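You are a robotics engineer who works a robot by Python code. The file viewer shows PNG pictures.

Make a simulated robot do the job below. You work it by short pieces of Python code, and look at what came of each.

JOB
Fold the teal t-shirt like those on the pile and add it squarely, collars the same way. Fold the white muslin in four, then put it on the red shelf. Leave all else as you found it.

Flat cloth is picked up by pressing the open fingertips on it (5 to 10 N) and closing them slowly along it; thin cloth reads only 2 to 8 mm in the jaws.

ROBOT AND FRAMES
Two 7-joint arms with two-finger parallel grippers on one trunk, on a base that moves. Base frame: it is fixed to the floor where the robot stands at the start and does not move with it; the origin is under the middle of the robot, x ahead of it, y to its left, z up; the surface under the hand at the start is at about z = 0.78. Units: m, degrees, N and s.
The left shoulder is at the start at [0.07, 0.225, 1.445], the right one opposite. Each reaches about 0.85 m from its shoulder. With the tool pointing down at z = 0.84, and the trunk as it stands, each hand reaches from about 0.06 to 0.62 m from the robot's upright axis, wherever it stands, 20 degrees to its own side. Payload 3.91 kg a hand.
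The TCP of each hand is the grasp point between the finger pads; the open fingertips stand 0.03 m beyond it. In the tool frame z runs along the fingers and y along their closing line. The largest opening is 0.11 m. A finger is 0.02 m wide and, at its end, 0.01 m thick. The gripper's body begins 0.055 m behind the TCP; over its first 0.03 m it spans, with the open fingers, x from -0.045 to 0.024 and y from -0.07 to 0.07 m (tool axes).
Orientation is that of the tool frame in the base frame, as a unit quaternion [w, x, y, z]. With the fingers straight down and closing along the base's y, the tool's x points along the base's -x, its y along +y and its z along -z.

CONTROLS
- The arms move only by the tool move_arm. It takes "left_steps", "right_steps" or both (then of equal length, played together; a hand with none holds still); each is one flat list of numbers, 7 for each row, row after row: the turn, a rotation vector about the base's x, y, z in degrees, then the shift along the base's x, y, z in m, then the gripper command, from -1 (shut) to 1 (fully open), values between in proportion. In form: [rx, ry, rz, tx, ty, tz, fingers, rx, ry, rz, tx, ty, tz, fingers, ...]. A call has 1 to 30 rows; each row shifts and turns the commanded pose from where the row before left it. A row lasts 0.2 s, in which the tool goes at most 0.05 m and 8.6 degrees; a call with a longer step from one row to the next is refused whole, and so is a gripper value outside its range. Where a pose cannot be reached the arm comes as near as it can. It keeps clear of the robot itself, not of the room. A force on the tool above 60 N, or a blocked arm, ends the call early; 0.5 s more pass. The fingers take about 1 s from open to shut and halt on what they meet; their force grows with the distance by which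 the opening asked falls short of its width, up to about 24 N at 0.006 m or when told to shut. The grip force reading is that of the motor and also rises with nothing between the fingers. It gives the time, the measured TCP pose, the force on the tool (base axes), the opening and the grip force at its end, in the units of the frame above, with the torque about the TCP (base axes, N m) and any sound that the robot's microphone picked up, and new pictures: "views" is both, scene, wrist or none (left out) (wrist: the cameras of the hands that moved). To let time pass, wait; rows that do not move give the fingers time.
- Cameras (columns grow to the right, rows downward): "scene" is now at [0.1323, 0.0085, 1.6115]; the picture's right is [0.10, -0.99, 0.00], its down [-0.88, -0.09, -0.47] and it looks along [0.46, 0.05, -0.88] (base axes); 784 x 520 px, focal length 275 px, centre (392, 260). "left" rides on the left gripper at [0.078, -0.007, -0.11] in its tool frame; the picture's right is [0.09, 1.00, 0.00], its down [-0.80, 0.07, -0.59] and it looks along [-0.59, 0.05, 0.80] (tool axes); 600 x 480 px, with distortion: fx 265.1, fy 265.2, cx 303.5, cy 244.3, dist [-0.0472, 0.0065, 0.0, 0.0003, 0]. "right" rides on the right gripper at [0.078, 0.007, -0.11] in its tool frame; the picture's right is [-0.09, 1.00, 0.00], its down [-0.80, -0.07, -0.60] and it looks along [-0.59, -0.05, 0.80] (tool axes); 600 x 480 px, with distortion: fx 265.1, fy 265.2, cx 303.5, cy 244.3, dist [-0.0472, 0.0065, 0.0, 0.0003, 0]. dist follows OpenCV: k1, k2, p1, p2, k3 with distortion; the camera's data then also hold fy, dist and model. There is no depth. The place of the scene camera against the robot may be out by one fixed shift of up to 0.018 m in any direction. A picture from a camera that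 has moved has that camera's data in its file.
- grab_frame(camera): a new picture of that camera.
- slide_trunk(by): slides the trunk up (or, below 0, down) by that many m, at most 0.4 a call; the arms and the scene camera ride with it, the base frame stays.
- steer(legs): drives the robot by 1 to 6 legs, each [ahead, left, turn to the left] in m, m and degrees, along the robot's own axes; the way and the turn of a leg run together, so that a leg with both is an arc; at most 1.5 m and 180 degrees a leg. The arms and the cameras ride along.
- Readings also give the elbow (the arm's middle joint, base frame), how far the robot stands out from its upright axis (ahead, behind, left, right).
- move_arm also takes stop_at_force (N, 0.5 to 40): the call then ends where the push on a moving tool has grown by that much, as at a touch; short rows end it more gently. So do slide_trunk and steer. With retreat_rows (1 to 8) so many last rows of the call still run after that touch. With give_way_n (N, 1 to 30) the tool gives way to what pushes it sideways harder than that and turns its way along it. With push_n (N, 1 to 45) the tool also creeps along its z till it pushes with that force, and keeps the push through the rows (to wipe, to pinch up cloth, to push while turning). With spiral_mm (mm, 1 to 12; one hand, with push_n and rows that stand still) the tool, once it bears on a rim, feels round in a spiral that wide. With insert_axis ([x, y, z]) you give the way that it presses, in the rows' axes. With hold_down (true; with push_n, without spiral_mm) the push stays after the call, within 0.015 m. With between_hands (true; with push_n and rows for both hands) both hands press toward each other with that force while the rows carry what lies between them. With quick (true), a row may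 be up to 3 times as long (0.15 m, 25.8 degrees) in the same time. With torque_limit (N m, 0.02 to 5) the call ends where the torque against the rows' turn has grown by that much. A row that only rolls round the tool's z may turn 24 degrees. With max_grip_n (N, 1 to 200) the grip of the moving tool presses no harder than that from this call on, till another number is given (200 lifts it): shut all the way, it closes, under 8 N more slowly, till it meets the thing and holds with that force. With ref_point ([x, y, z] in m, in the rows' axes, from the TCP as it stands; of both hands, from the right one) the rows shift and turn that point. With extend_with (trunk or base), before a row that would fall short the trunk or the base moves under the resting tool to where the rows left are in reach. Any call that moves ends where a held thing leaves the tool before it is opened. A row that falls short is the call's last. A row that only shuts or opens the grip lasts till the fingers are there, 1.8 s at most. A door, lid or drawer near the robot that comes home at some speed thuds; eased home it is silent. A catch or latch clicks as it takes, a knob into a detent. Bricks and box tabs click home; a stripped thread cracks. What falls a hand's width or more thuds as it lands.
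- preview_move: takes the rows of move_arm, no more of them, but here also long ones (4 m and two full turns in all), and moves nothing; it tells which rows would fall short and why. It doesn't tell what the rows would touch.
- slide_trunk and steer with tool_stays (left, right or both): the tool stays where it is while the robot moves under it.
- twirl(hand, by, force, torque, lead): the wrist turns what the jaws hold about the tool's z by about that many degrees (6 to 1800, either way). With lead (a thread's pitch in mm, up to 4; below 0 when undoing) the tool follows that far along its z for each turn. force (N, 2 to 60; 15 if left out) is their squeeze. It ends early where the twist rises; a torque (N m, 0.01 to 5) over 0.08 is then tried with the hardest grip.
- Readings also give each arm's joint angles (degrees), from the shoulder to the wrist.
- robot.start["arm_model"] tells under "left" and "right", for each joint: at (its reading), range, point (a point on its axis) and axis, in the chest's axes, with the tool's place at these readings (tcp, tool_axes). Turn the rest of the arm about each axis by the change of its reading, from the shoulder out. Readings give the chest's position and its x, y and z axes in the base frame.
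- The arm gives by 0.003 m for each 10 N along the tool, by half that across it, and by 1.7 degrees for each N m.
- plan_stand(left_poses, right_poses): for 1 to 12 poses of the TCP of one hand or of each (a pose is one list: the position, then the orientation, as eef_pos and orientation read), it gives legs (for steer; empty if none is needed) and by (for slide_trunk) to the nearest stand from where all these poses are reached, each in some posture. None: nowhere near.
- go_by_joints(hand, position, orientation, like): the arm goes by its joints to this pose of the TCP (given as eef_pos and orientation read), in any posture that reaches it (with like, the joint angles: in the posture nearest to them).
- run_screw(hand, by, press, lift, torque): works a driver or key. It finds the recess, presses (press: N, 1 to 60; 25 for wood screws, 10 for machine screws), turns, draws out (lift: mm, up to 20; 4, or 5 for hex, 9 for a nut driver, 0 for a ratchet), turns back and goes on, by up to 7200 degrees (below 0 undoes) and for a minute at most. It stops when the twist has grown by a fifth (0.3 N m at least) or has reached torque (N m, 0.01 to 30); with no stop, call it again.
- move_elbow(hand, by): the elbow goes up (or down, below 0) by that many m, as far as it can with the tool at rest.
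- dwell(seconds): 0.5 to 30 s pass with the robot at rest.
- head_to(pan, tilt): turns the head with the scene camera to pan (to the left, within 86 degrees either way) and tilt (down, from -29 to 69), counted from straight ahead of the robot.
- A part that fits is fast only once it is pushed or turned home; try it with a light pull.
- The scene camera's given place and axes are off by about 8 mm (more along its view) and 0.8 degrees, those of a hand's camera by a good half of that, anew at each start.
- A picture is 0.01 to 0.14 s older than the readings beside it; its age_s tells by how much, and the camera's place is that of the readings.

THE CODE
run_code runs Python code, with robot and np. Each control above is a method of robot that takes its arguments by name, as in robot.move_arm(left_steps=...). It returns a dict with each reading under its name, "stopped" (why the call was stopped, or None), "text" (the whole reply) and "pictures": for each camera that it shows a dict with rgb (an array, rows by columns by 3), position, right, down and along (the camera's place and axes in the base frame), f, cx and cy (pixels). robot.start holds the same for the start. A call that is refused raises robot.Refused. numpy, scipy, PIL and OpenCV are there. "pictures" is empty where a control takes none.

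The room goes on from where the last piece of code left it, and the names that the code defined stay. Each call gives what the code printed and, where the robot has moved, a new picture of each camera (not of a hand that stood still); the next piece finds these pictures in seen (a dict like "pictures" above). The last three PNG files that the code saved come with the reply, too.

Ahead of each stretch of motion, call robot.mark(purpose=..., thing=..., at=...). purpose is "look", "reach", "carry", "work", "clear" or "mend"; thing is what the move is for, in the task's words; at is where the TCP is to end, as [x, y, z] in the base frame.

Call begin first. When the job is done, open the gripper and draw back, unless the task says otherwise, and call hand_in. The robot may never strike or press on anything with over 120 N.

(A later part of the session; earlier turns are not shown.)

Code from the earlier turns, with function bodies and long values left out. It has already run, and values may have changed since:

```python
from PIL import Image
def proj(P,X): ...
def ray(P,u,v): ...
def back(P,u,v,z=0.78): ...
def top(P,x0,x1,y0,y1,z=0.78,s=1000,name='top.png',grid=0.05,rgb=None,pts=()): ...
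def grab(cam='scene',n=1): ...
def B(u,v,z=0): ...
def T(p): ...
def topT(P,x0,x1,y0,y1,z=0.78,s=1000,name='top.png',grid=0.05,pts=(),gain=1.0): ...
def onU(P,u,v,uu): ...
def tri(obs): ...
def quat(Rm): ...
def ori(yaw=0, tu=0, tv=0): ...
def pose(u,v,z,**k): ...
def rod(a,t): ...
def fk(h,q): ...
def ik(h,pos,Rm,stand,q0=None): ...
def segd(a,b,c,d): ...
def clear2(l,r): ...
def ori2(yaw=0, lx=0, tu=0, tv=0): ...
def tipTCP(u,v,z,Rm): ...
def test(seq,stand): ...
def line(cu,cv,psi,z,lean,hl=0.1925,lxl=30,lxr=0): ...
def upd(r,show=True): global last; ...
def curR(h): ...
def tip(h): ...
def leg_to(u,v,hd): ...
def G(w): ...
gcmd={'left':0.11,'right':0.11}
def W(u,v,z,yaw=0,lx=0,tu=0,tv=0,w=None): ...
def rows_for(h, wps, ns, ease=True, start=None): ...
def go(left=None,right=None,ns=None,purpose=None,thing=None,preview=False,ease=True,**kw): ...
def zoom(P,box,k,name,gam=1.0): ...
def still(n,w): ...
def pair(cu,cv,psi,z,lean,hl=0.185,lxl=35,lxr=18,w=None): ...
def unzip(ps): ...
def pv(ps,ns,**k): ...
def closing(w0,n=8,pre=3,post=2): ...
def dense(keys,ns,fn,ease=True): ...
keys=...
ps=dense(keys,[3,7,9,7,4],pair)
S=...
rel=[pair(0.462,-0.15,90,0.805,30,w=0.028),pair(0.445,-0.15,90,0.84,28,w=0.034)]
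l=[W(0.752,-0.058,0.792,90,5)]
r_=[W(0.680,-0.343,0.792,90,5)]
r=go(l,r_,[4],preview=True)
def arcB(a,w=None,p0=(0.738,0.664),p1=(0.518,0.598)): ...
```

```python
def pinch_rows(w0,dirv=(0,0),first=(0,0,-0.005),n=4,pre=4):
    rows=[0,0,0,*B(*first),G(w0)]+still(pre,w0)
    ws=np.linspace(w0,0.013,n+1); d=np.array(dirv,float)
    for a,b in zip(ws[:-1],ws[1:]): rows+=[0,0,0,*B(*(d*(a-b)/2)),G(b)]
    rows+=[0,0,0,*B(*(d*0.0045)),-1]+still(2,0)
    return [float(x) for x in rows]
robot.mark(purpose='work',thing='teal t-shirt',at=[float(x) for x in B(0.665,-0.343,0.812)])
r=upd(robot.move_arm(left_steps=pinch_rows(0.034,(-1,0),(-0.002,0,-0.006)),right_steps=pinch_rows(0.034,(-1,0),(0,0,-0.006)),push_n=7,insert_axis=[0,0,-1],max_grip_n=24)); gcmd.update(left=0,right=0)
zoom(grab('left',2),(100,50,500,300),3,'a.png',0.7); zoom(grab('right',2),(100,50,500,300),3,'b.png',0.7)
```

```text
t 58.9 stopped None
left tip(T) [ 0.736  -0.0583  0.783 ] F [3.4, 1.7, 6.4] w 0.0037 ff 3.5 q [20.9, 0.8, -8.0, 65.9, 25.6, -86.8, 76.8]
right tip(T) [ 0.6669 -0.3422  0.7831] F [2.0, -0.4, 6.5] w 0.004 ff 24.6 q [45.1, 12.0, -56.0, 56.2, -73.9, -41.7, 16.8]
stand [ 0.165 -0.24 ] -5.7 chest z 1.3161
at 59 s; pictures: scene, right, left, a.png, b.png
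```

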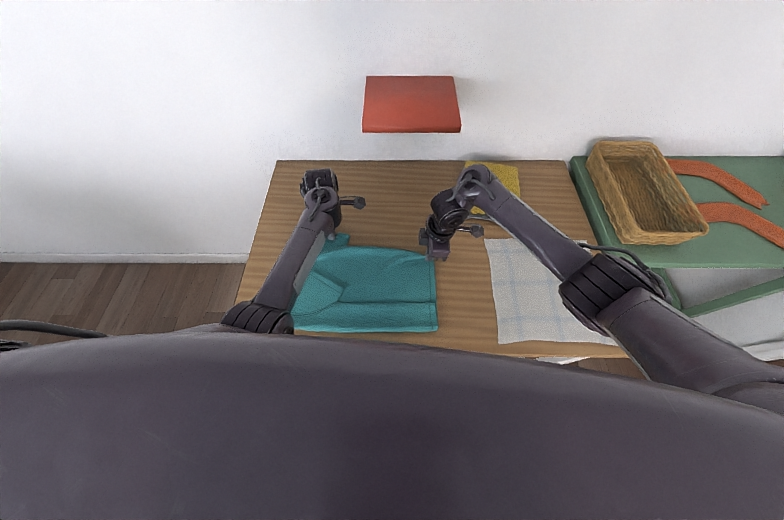

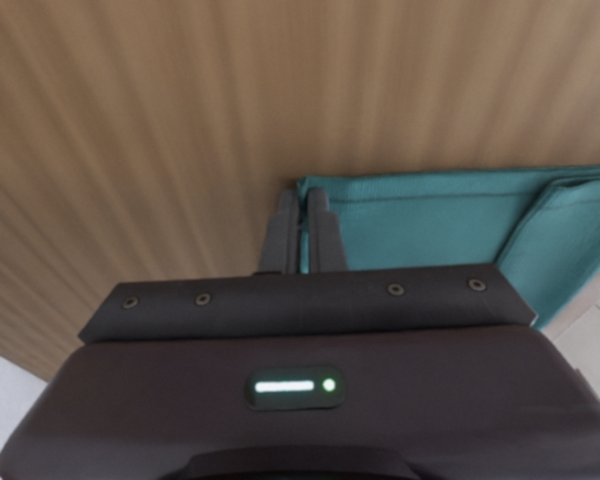

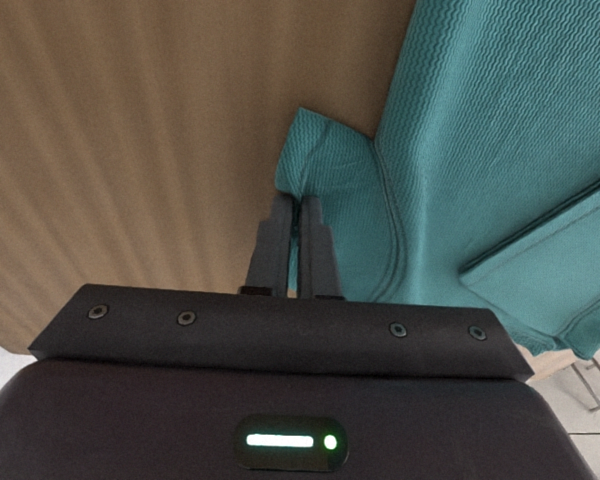

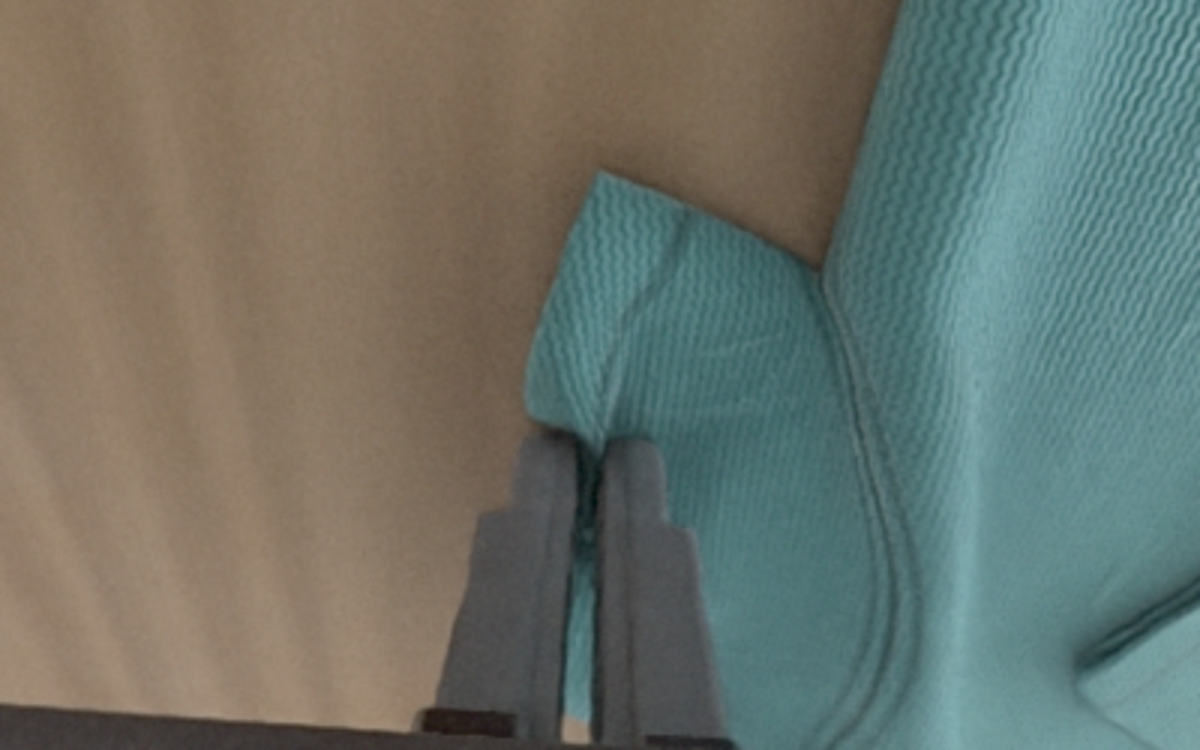

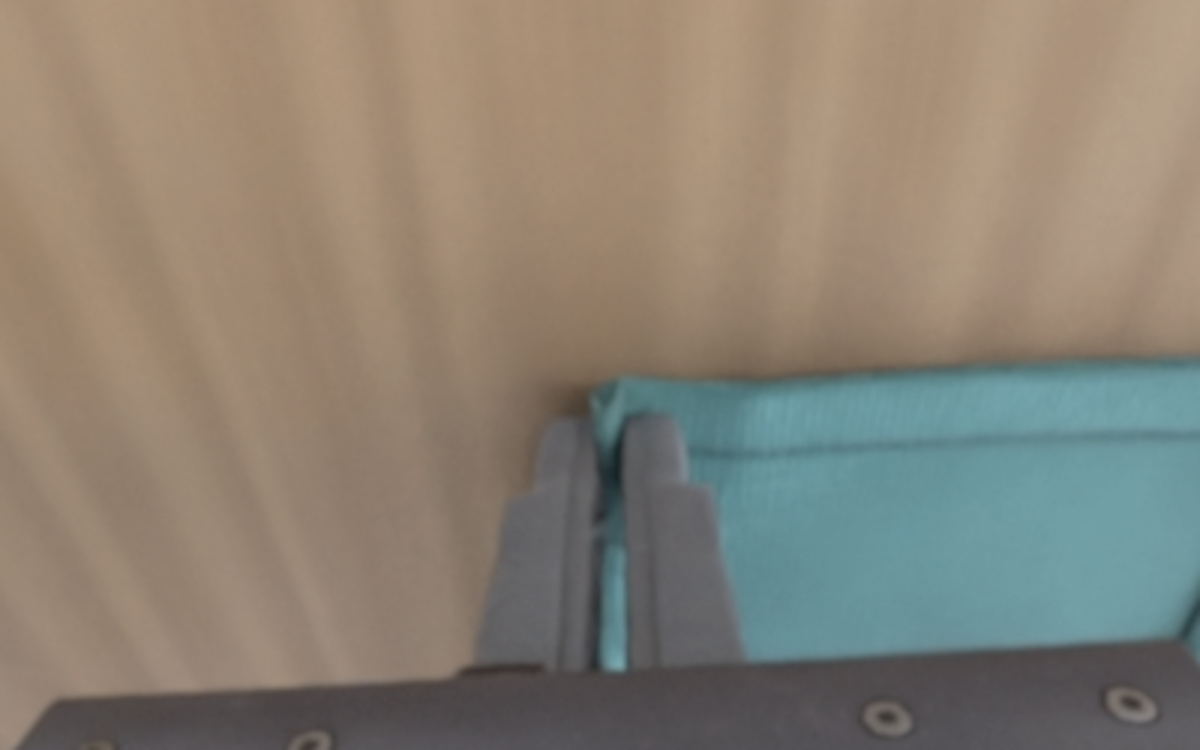

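```python
ps=[arcB(a,p0=(0.736,0.667),p1=(0.517,0.594)) for a in [5,13,23,34,45,56,67,78,89,100,111,122,133,144,155,165,174,180]]
go(*unzip(ps),[1]*len(ps),'work','teal t-shirt',ease=False)
S=grab('scene',3); topT(S,0.38,0.8,-0.5,0.2,z=0.79,s=1800);
```

```text
left rows 18 max step 0.022 m 2.1 deg
right rows 18 max step 0.008 m 2.1 deg
t 63.3 stopped None
left tip(T) [ 0.5148 -0.0579  0.7991] F [2.2, -0.2, 1.7] w 0.0022 ff 24.1 q [-38.5, 22.2, -26.0, 119.2, 37.0, -44.2, 97.2]
right tip(T) [ 0.5917 -0.344   0.7934] F [0.1, 1.1, 0.0] w 0.004 ff 23.9 q [36.7, 40.7, -91.6, 104.3, -1.8, -55.8, -1.4]
stand [ 0.165 -0.24 ] -5.7 chest z 1.3167
at 63 s; pictures: scene, right, left, top.png
```

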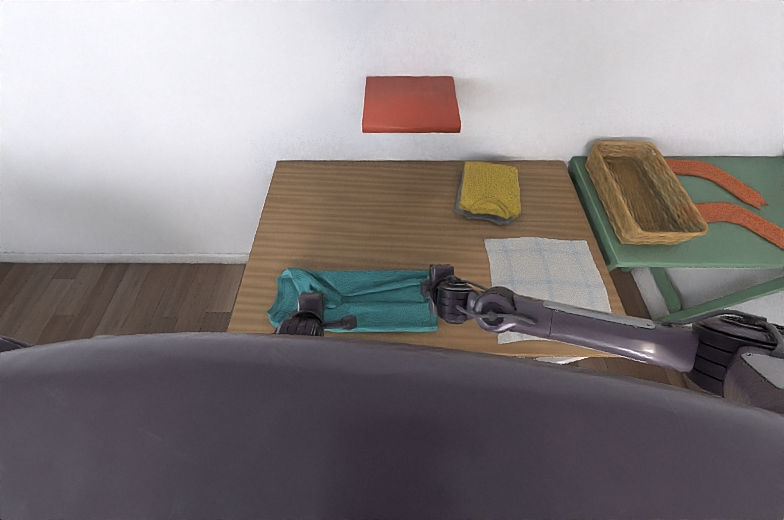

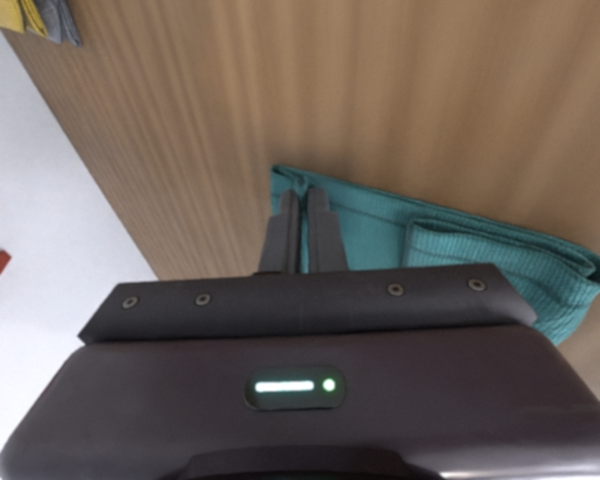

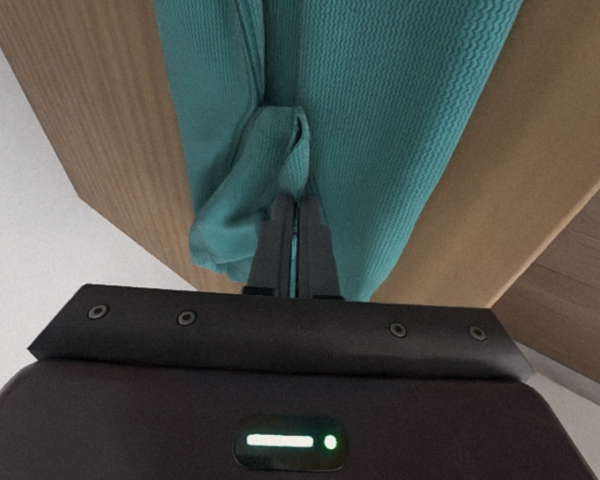

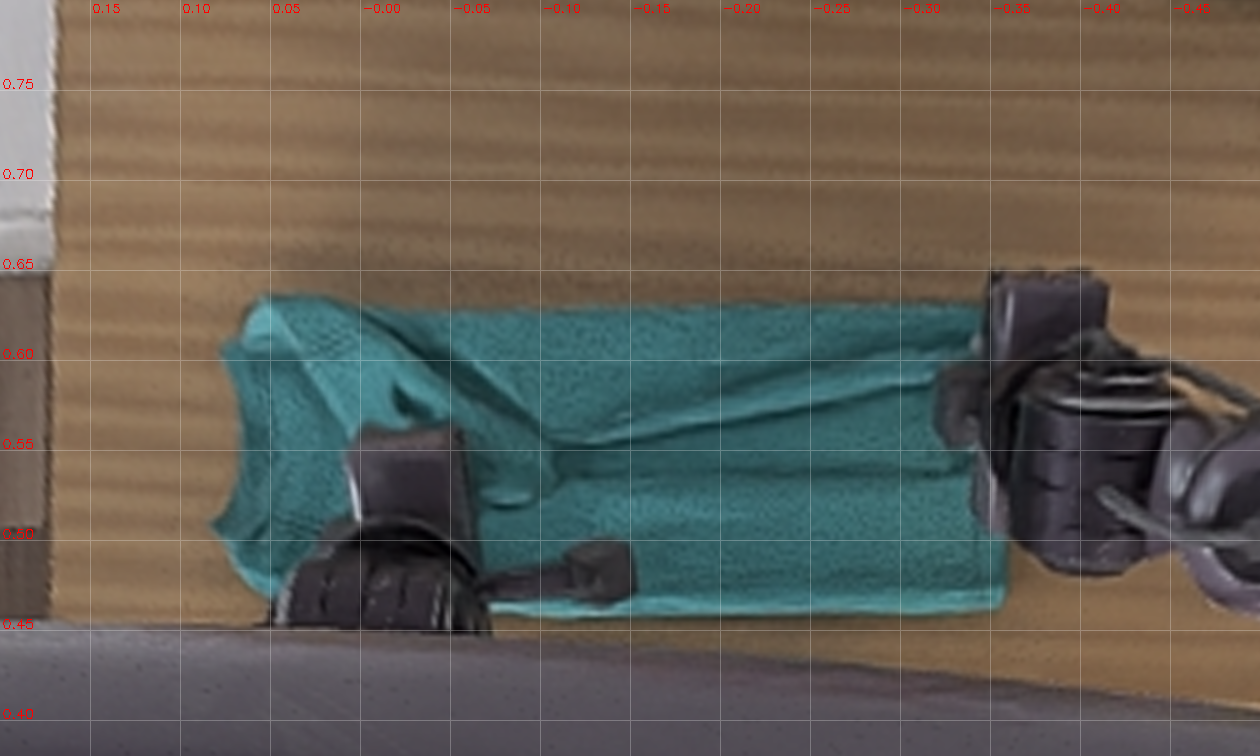

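```python
go(left=[W(0.508,-0.036,0.806,90,5,0,-35)],ns=[4],purpose='work',thing='teal t-shirt')
l=[W(0.502,-0.036,0.814,90,5,0,-35,0.03),W(0.475,-0.036,0.835,90,5,0,-32,0.034),W(0.49,-0.06,0.90,90,10,0,-15)]
r_=[W(0.586,-0.344,0.803,90,5,0,-35,0.03),W(0.555,-0.344,0.822,90,5,0,-32,0.034),W(0.56,-0.36,0.89,90,10,0,-15)]
r=go(l,r_,[5,3,5],preview=True)
if 'every row' in r['text']:
    go(l,r_,[5,3,5],'clear','teal t-shirt')
    S=grab('scene',3); topT(S,0.38,0.8,-0.5,0.2,z=0.79,s=1800);
```

```text
left rows 4 max step 0.008 m 0.2 deg
t 64.4 stopped None
left tip(T) [ 0.5089 -0.0362  0.8058] F [4.0, -1.9, -0.9] w 0.0022 ff 24.0 q [-42.6, 25.0, -21.7, 121.8, 32.3, -43.3, 101.4]
right tip(T) [ 0.5915 -0.3437  0.7933] F [-0.3, 1.7, 0.0] w 0.004 ff 23.9 q [36.7, 40.7, -91.6, 104.3, -1.8, -55.8, -1.4]
stand [ 0.165 -0.24 ] -5.7 chest z 1.3167
left rows 13 max step 0.019 m 4.0 deg
right rows 13 max step 0.018 m 4.0 deg
every row is in reach
left rows 13 max step 0.019 m 4.0 deg
right rows 13 max step 0.018 m 4.0 deg
t 69.0 stopped None
left tip(T) [ 0.4895 -0.0598  0.8991] F [0.5, 0.7, -0.8] w 0.0328 ff 0.1 q [-4.7, 51.4, -55.9, 136.3, 53.0, -95.4, 110.4]
right tip(T) [ 0.5605 -0.3598  0.8895] F [0.6, -0.4, -0.8] w 0.0343 ff 0.1 q [33.2, 38.8, -54.2, 113.8, -79.1, -45.3, 42.6]
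stand [ 0.165 -0.24 ] -5.7 chest z 1.3155
at 69 s; pictures: scene, right, left, top.png
```

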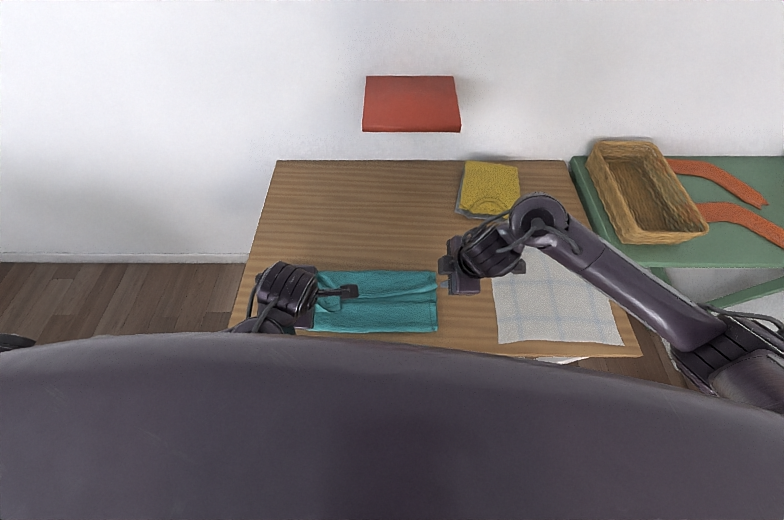

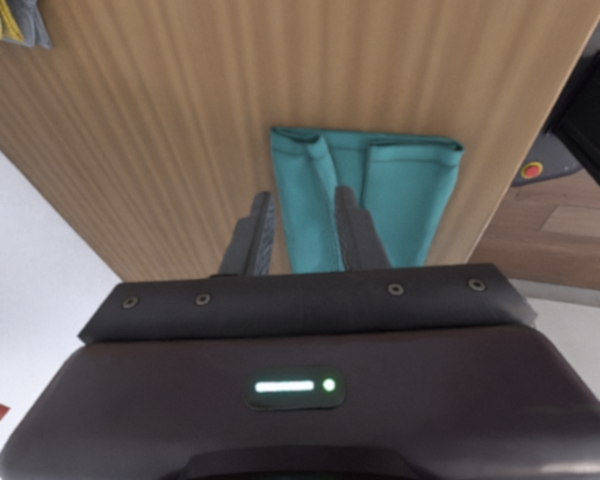

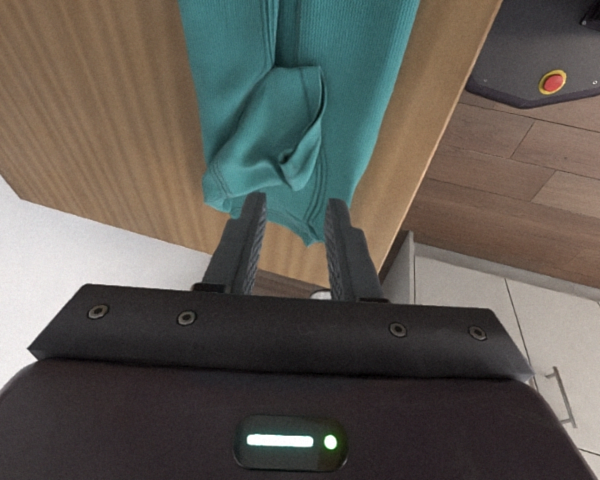

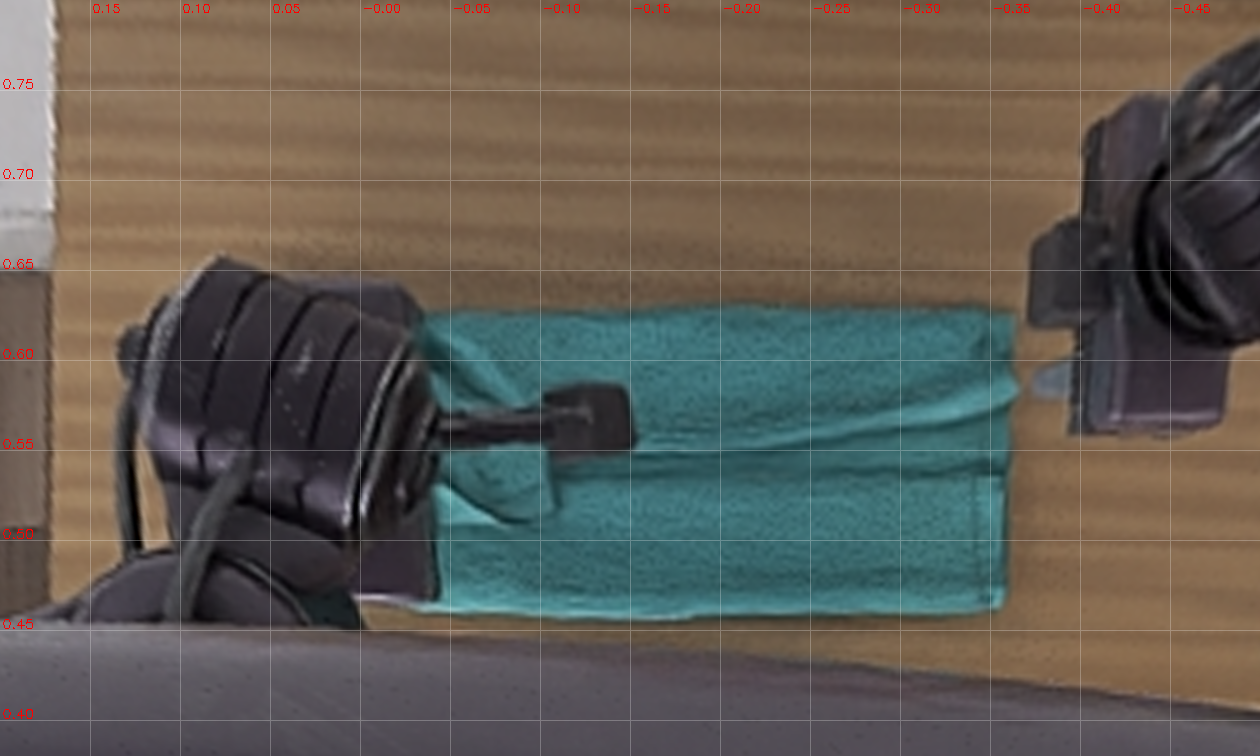

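```python
L6=grab('left',4); R6=grab('right',4)
zoom(L6,(150,0,450,260),4,'a.png',0.65); zoom(R6,(240,100,490,280),5,'b.png',0.75)
a=topT(L6,0.40,0.70,-0.15,0.13,z=0.79,s=2500,name=None,gain=1.3); b=topT(R6,0.40,0.70,-0.40,-0.15,z=0.787,s=2500,name=None); Image.fromarray(np.hstack([a,b])).save('top.png')
```

```text
at 69 s; pictures: a.png, b.png, top.png
```

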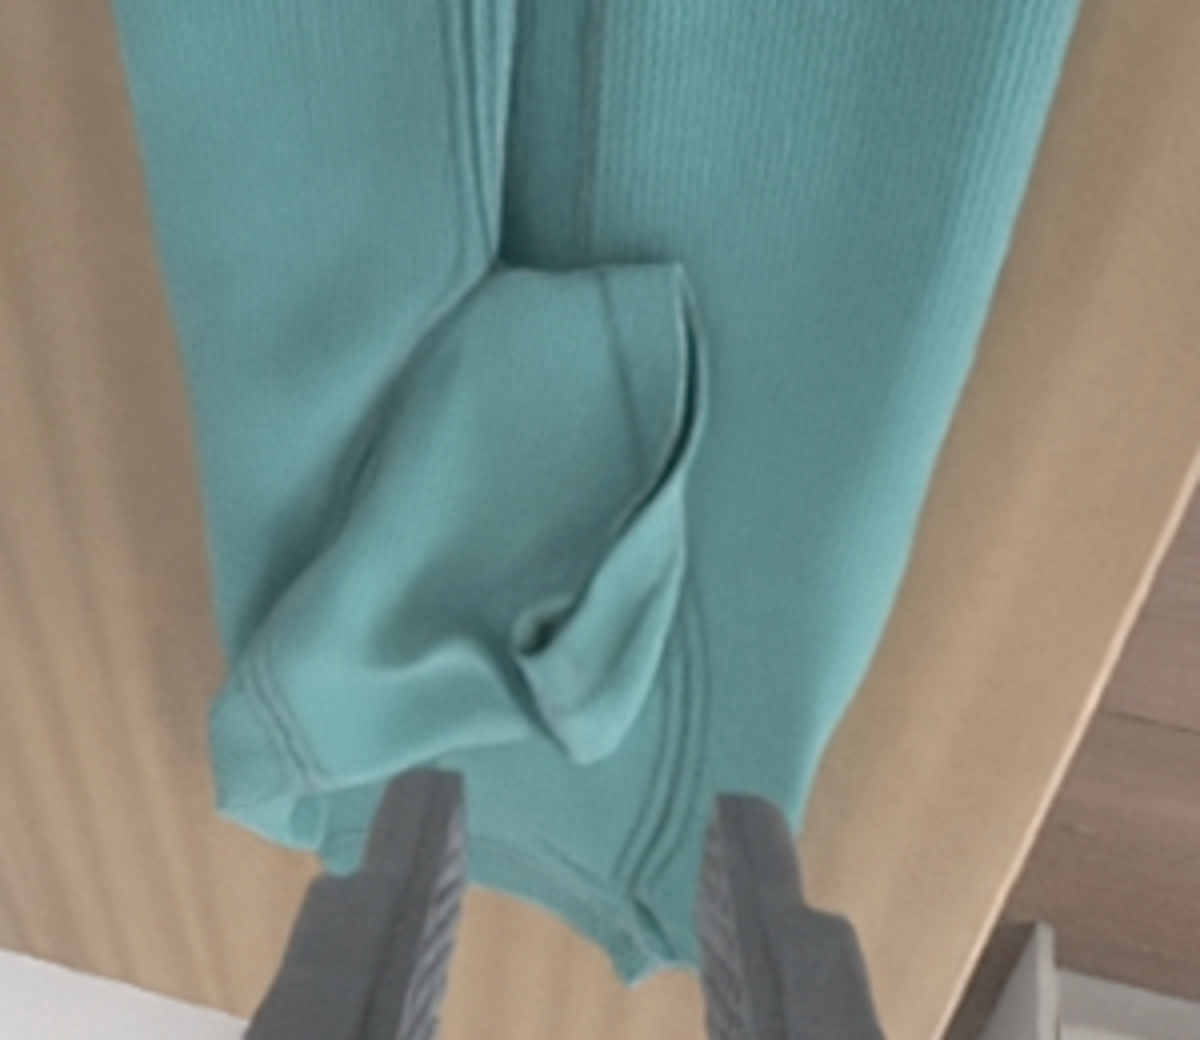

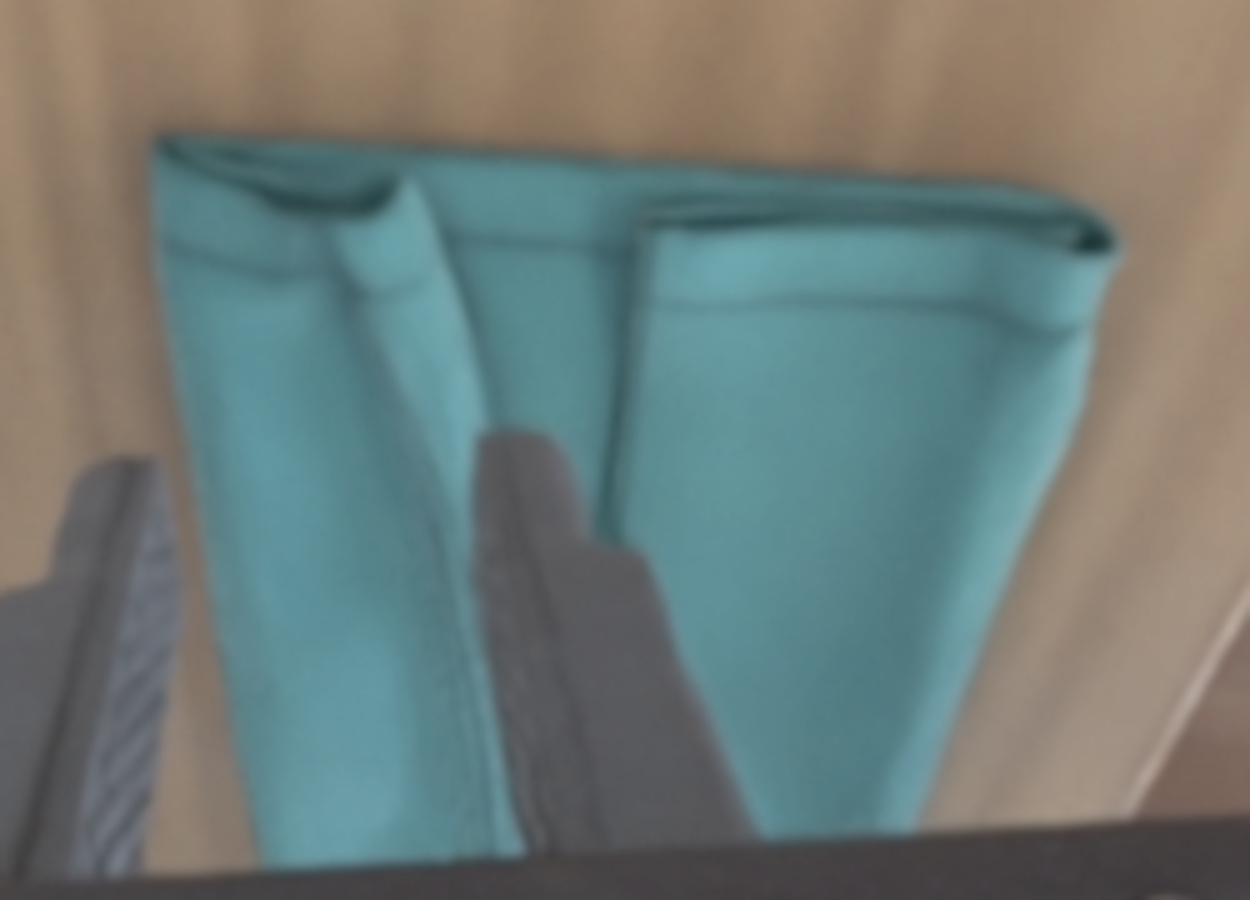

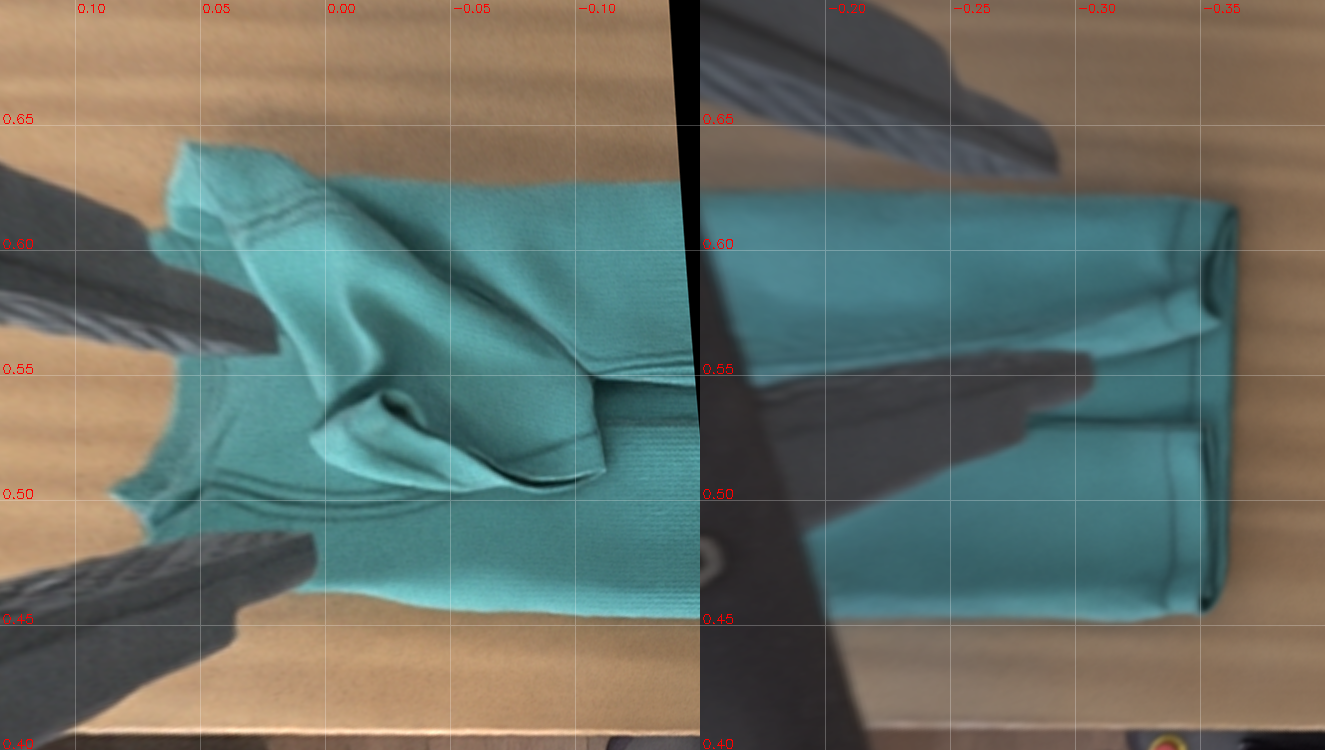

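```python
l=[W(0.545,-0.035,0.845,90,5,0,-12,0.022)]
r=go(l,None,[5],preview=True)
if 'every row' in r['text']:
    go(l,None,[5],'mend','teal t-shirt')
    L7=grab('left',4); zoom(L7,(150,0,450,260),4,'a.png',0.65)
```

```text
left rows 5 max step 0.021 m 1.4 deg
every row is in reach
left rows 5 max step 0.021 m 1.4 deg
t 70.5 stopped None
left tip(T) [ 0.5454 -0.0355  0.8454] F [0.3, -1.1, -0.4] w 0.0238 ff 0.1 q [-17.6, 19.0, -23.7, 119.8, 60.9, -87.7, 64.7]
right tip(T) [ 0.5605 -0.3601  0.8895] F [0.7, -0.1, -0.7] w 0.0343 ff 0.0 q [33.2, 38.9, -54.2, 113.8, -79.1, -45.3, 42.6]
stand [ 0.165 -0.24 ] -5.6 chest z 1.3156
at 70 s; pictures: scene, left, a.png
```

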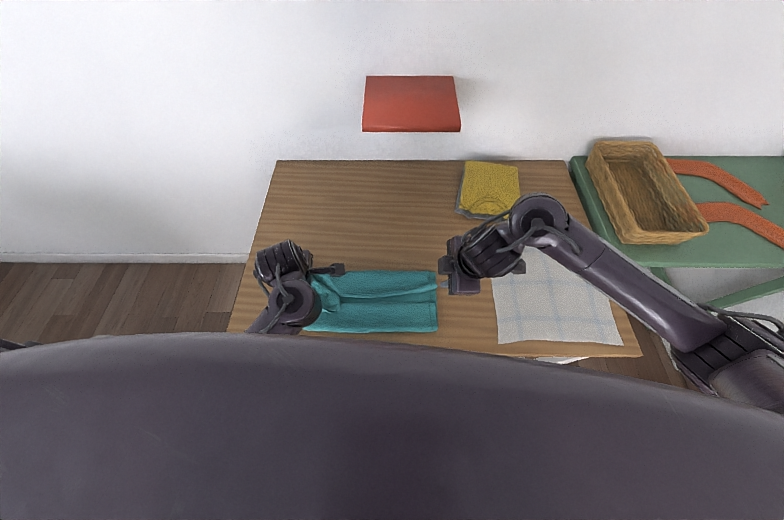

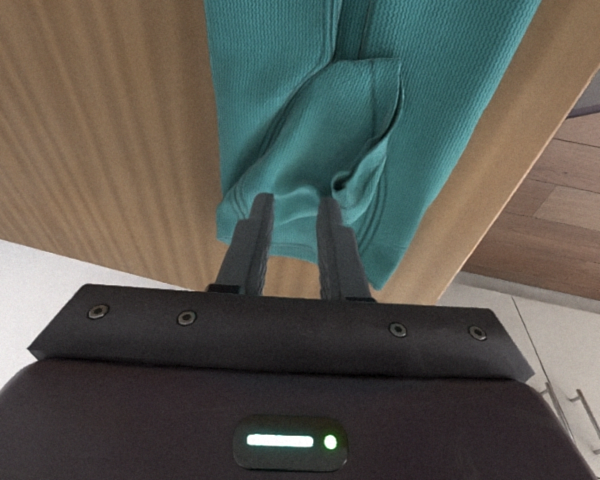

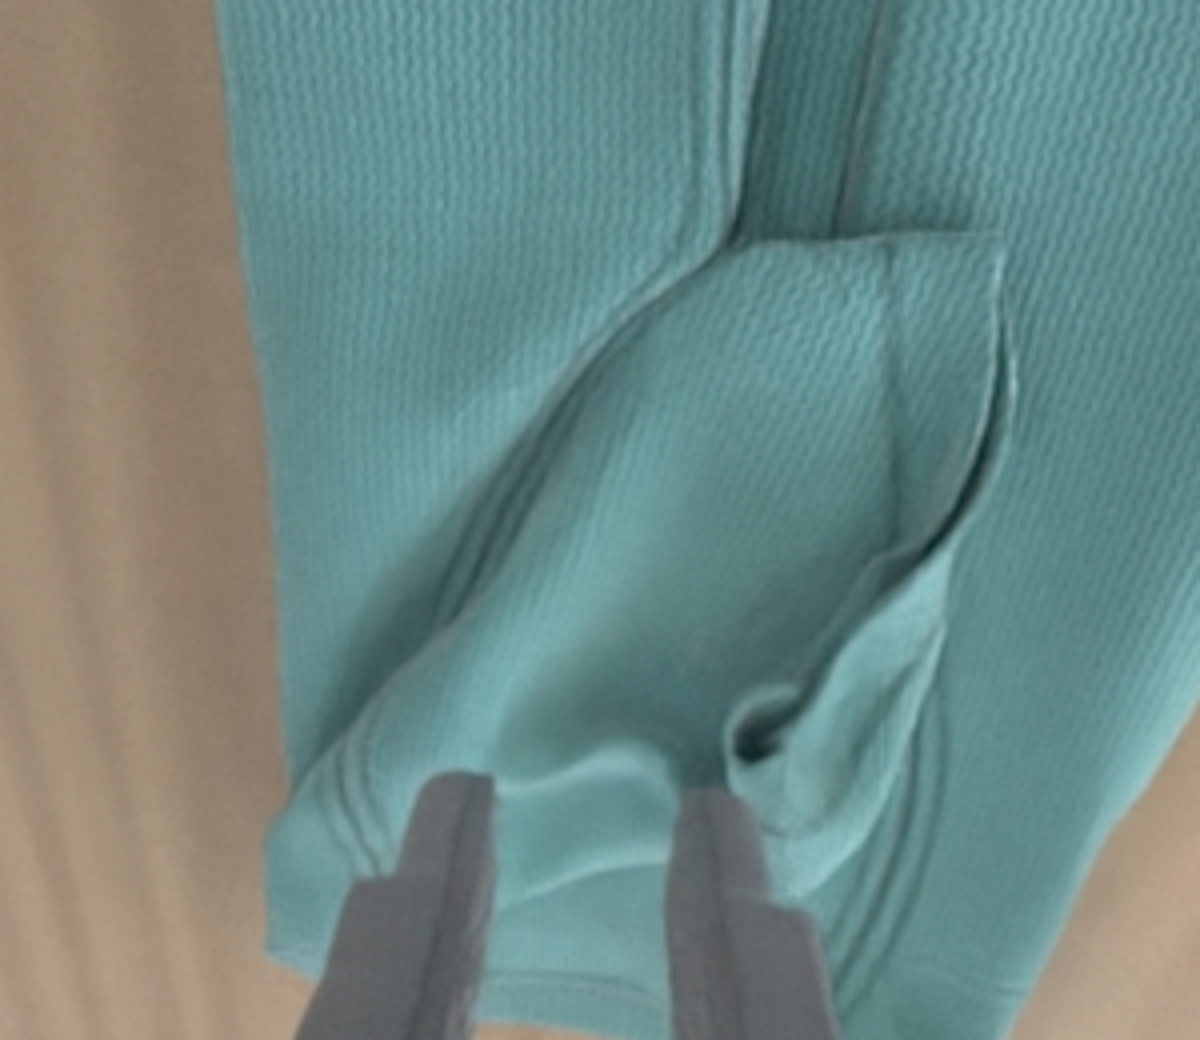

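```python
f=lambda x,y:(150+x/4-0.4,y/4-0.4)
for n,a,b in [('tip',(522,652),(735,757)),('cuff low corner',(682,264),(1002,234)),('armpit',(497,258),(730,245)),('ridge',(465,640),(620,740)),('shoulder',(218,808),(268,955)),('cuffx',(683,480),(945,545)),('hemline',(603,272),(888,240))]:
    print(n,T(tri([(L6,*f(*a)),(L7,*f(*b))])).round(4))
```

```text
tip [ 0.5307 -0.0408  0.8217]
cuff low corner [ 0.5095 -0.1131  0.7972]
armpit [ 0.5468 -0.1076  0.7937]
ridge [ 0.5537 -0.0266  0.7981]
shoulder [0.6243 0.0331 0.8148]
cuffx [ 0.5051 -0.0714  0.7928]
hemline [ 0.5243 -0.1103  0.7986]
at 70 s; pictures: none, as the robot has not moved
```

```python
l=[W(0.527,-0.034,0.832,90,5,0,-8,0.036),W(0.524,-0.034,0.803,90,5,0,-5,0.036)]
r=go(l,None,[3,4],preview=True)
if 'every row' in r['text']:
    go(l,None,[3,4],'mend','teal t-shirt')
    zoom(grab('left',2),(150,0,450,260),3,'a.png',0.65)
    upd(robot.move_arm(left_steps=[0,0,0,0,0,0,-1]+still(2,0))); gcmd['left']=0
    zoom(grab('left',2),(150,0,450,260),3,'b.png',0.65)
```

```text
left rows 7 max step 0.009 m 1.6 deg
every row is in reach
left rows 7 max step 0.009 m 1.6 deg
t 72.9 stopped None
left tip(T) [ 0.5245 -0.0327  0.8033] F [1.9, -1.0, 0.2] w 0.0357 ff 0.1 q [-19.0, 11.9, -18.7, 113.0, 58.2, -87.4, 59.1]
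right tip(T) [ 0.5612 -0.3607  0.8892] F [0.4, -0.2, -1.2] w 0.0343 ff 0.0 q [33.2, 38.9, -54.2, 113.7, -79.0, -45.2, 42.4]
stand [ 0.165 -0.24 ] -5.7 chest z 1.3155
t 75.3 stopped None
left tip(T) [ 0.5238 -0.0336  0.803 ] F [1.1, 0.3, -1.4] w 0.0025 ff 24.2 q [-18.7, 12.5, -19.4, 112.9, 58.4, -88.0, 59.7]
right tip(T) [ 0.5611 -0.3607  0.8892] F [0.4, -0.2, -1.0] w 0.0343 ff 0.1 q [33.2, 38.9, -54.2, 113.7, -79.0, -45.2, 42.4]
stand [ 0.165 -0.24 ] -5.7 chest z 1.3155
at 75 s; pictures: scene, left, a.png, b.png
```

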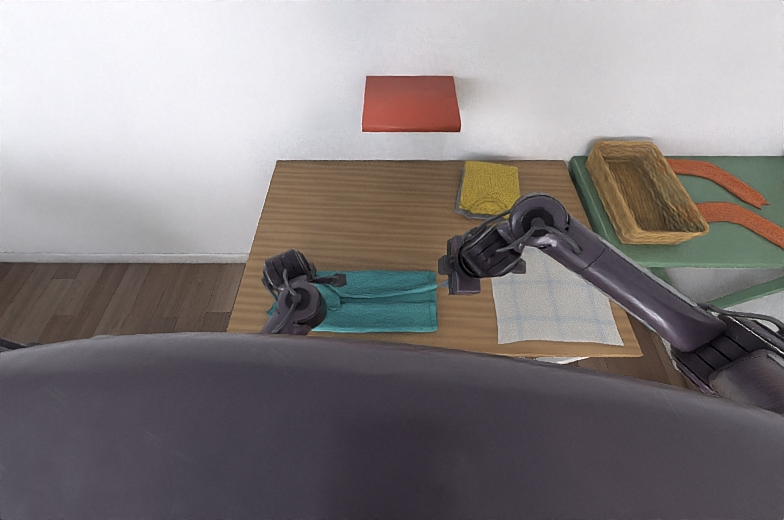

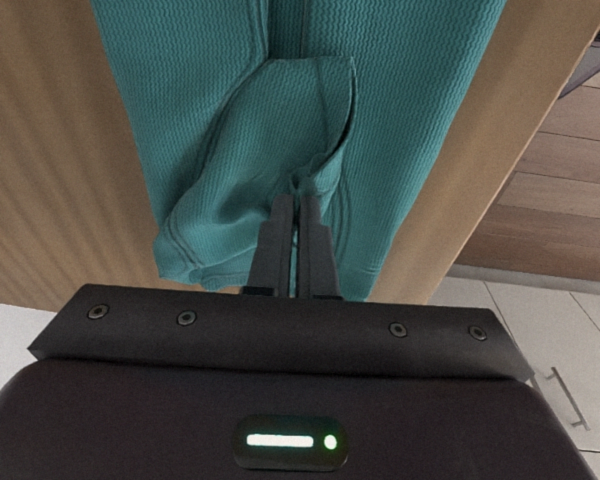

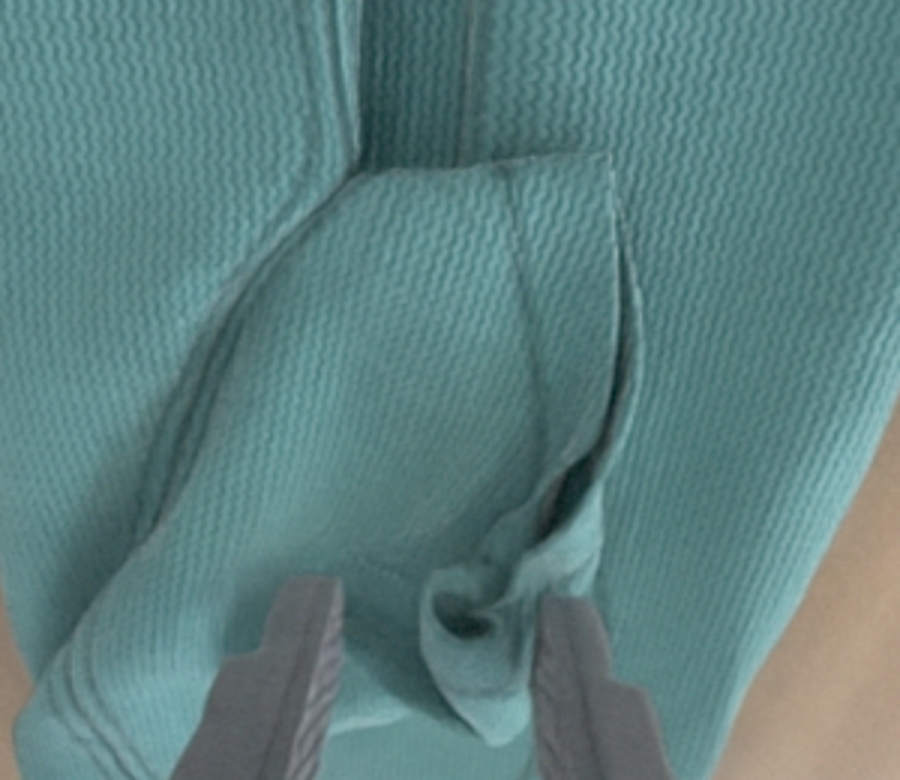

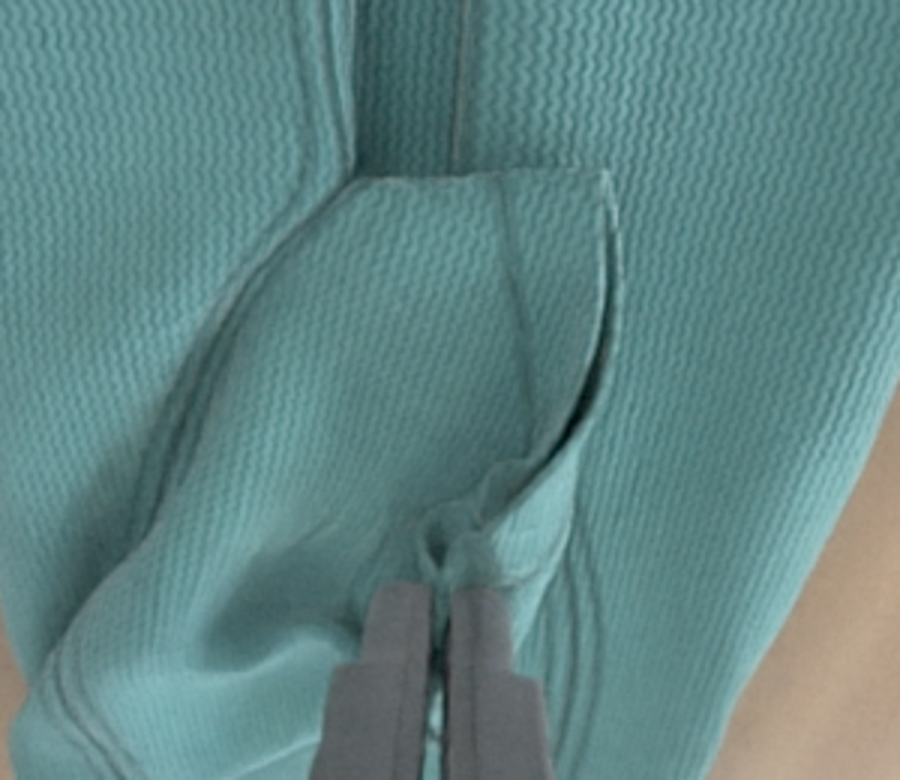

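```python
l=[W(0.503,-0.028,0.814,90,5,0,-18),W(0.478,-0.02,0.803,90,5,0,-35)]
r=go(l,None,[4,5],preview=True)
if 'every row' in r['text']:
    go(l,None,[4,5],'mend','teal t-shirt')
    zoom(grab('left',2),(100,0,450,300),3,'a.png',0.65)
    S=grab('scene',3); topT(S,0.38,0.8,-0.5,0.2,z=0.79,s=1800);
```

```text
left rows 9 max step 0.009 m 4.0 deg
every row is in reach
left rows 9 max step 0.009 m 4.0 deg
t 79.4 stopped None
left tip(T) [ 0.4778 -0.0198  0.8026] F [2.6, 0.4, 0.4] w 0.0025 ff 24.1 q [-43.5, 41.1, -30.4, 122.9, 38.7, -41.7, 114.2]
right tip(T) [ 0.5611 -0.3603  0.8891] F [0.1, 0.2, -0.1] w 0.0343 ff 0.1 q [33.1, 38.9, -54.2, 113.4, -78.6, -45.3, 42.0]
stand [ 0.165 -0.24 ] -5.6 chest z 1.3168
at 79 s; pictures: scene, left, a.png, top.png
```

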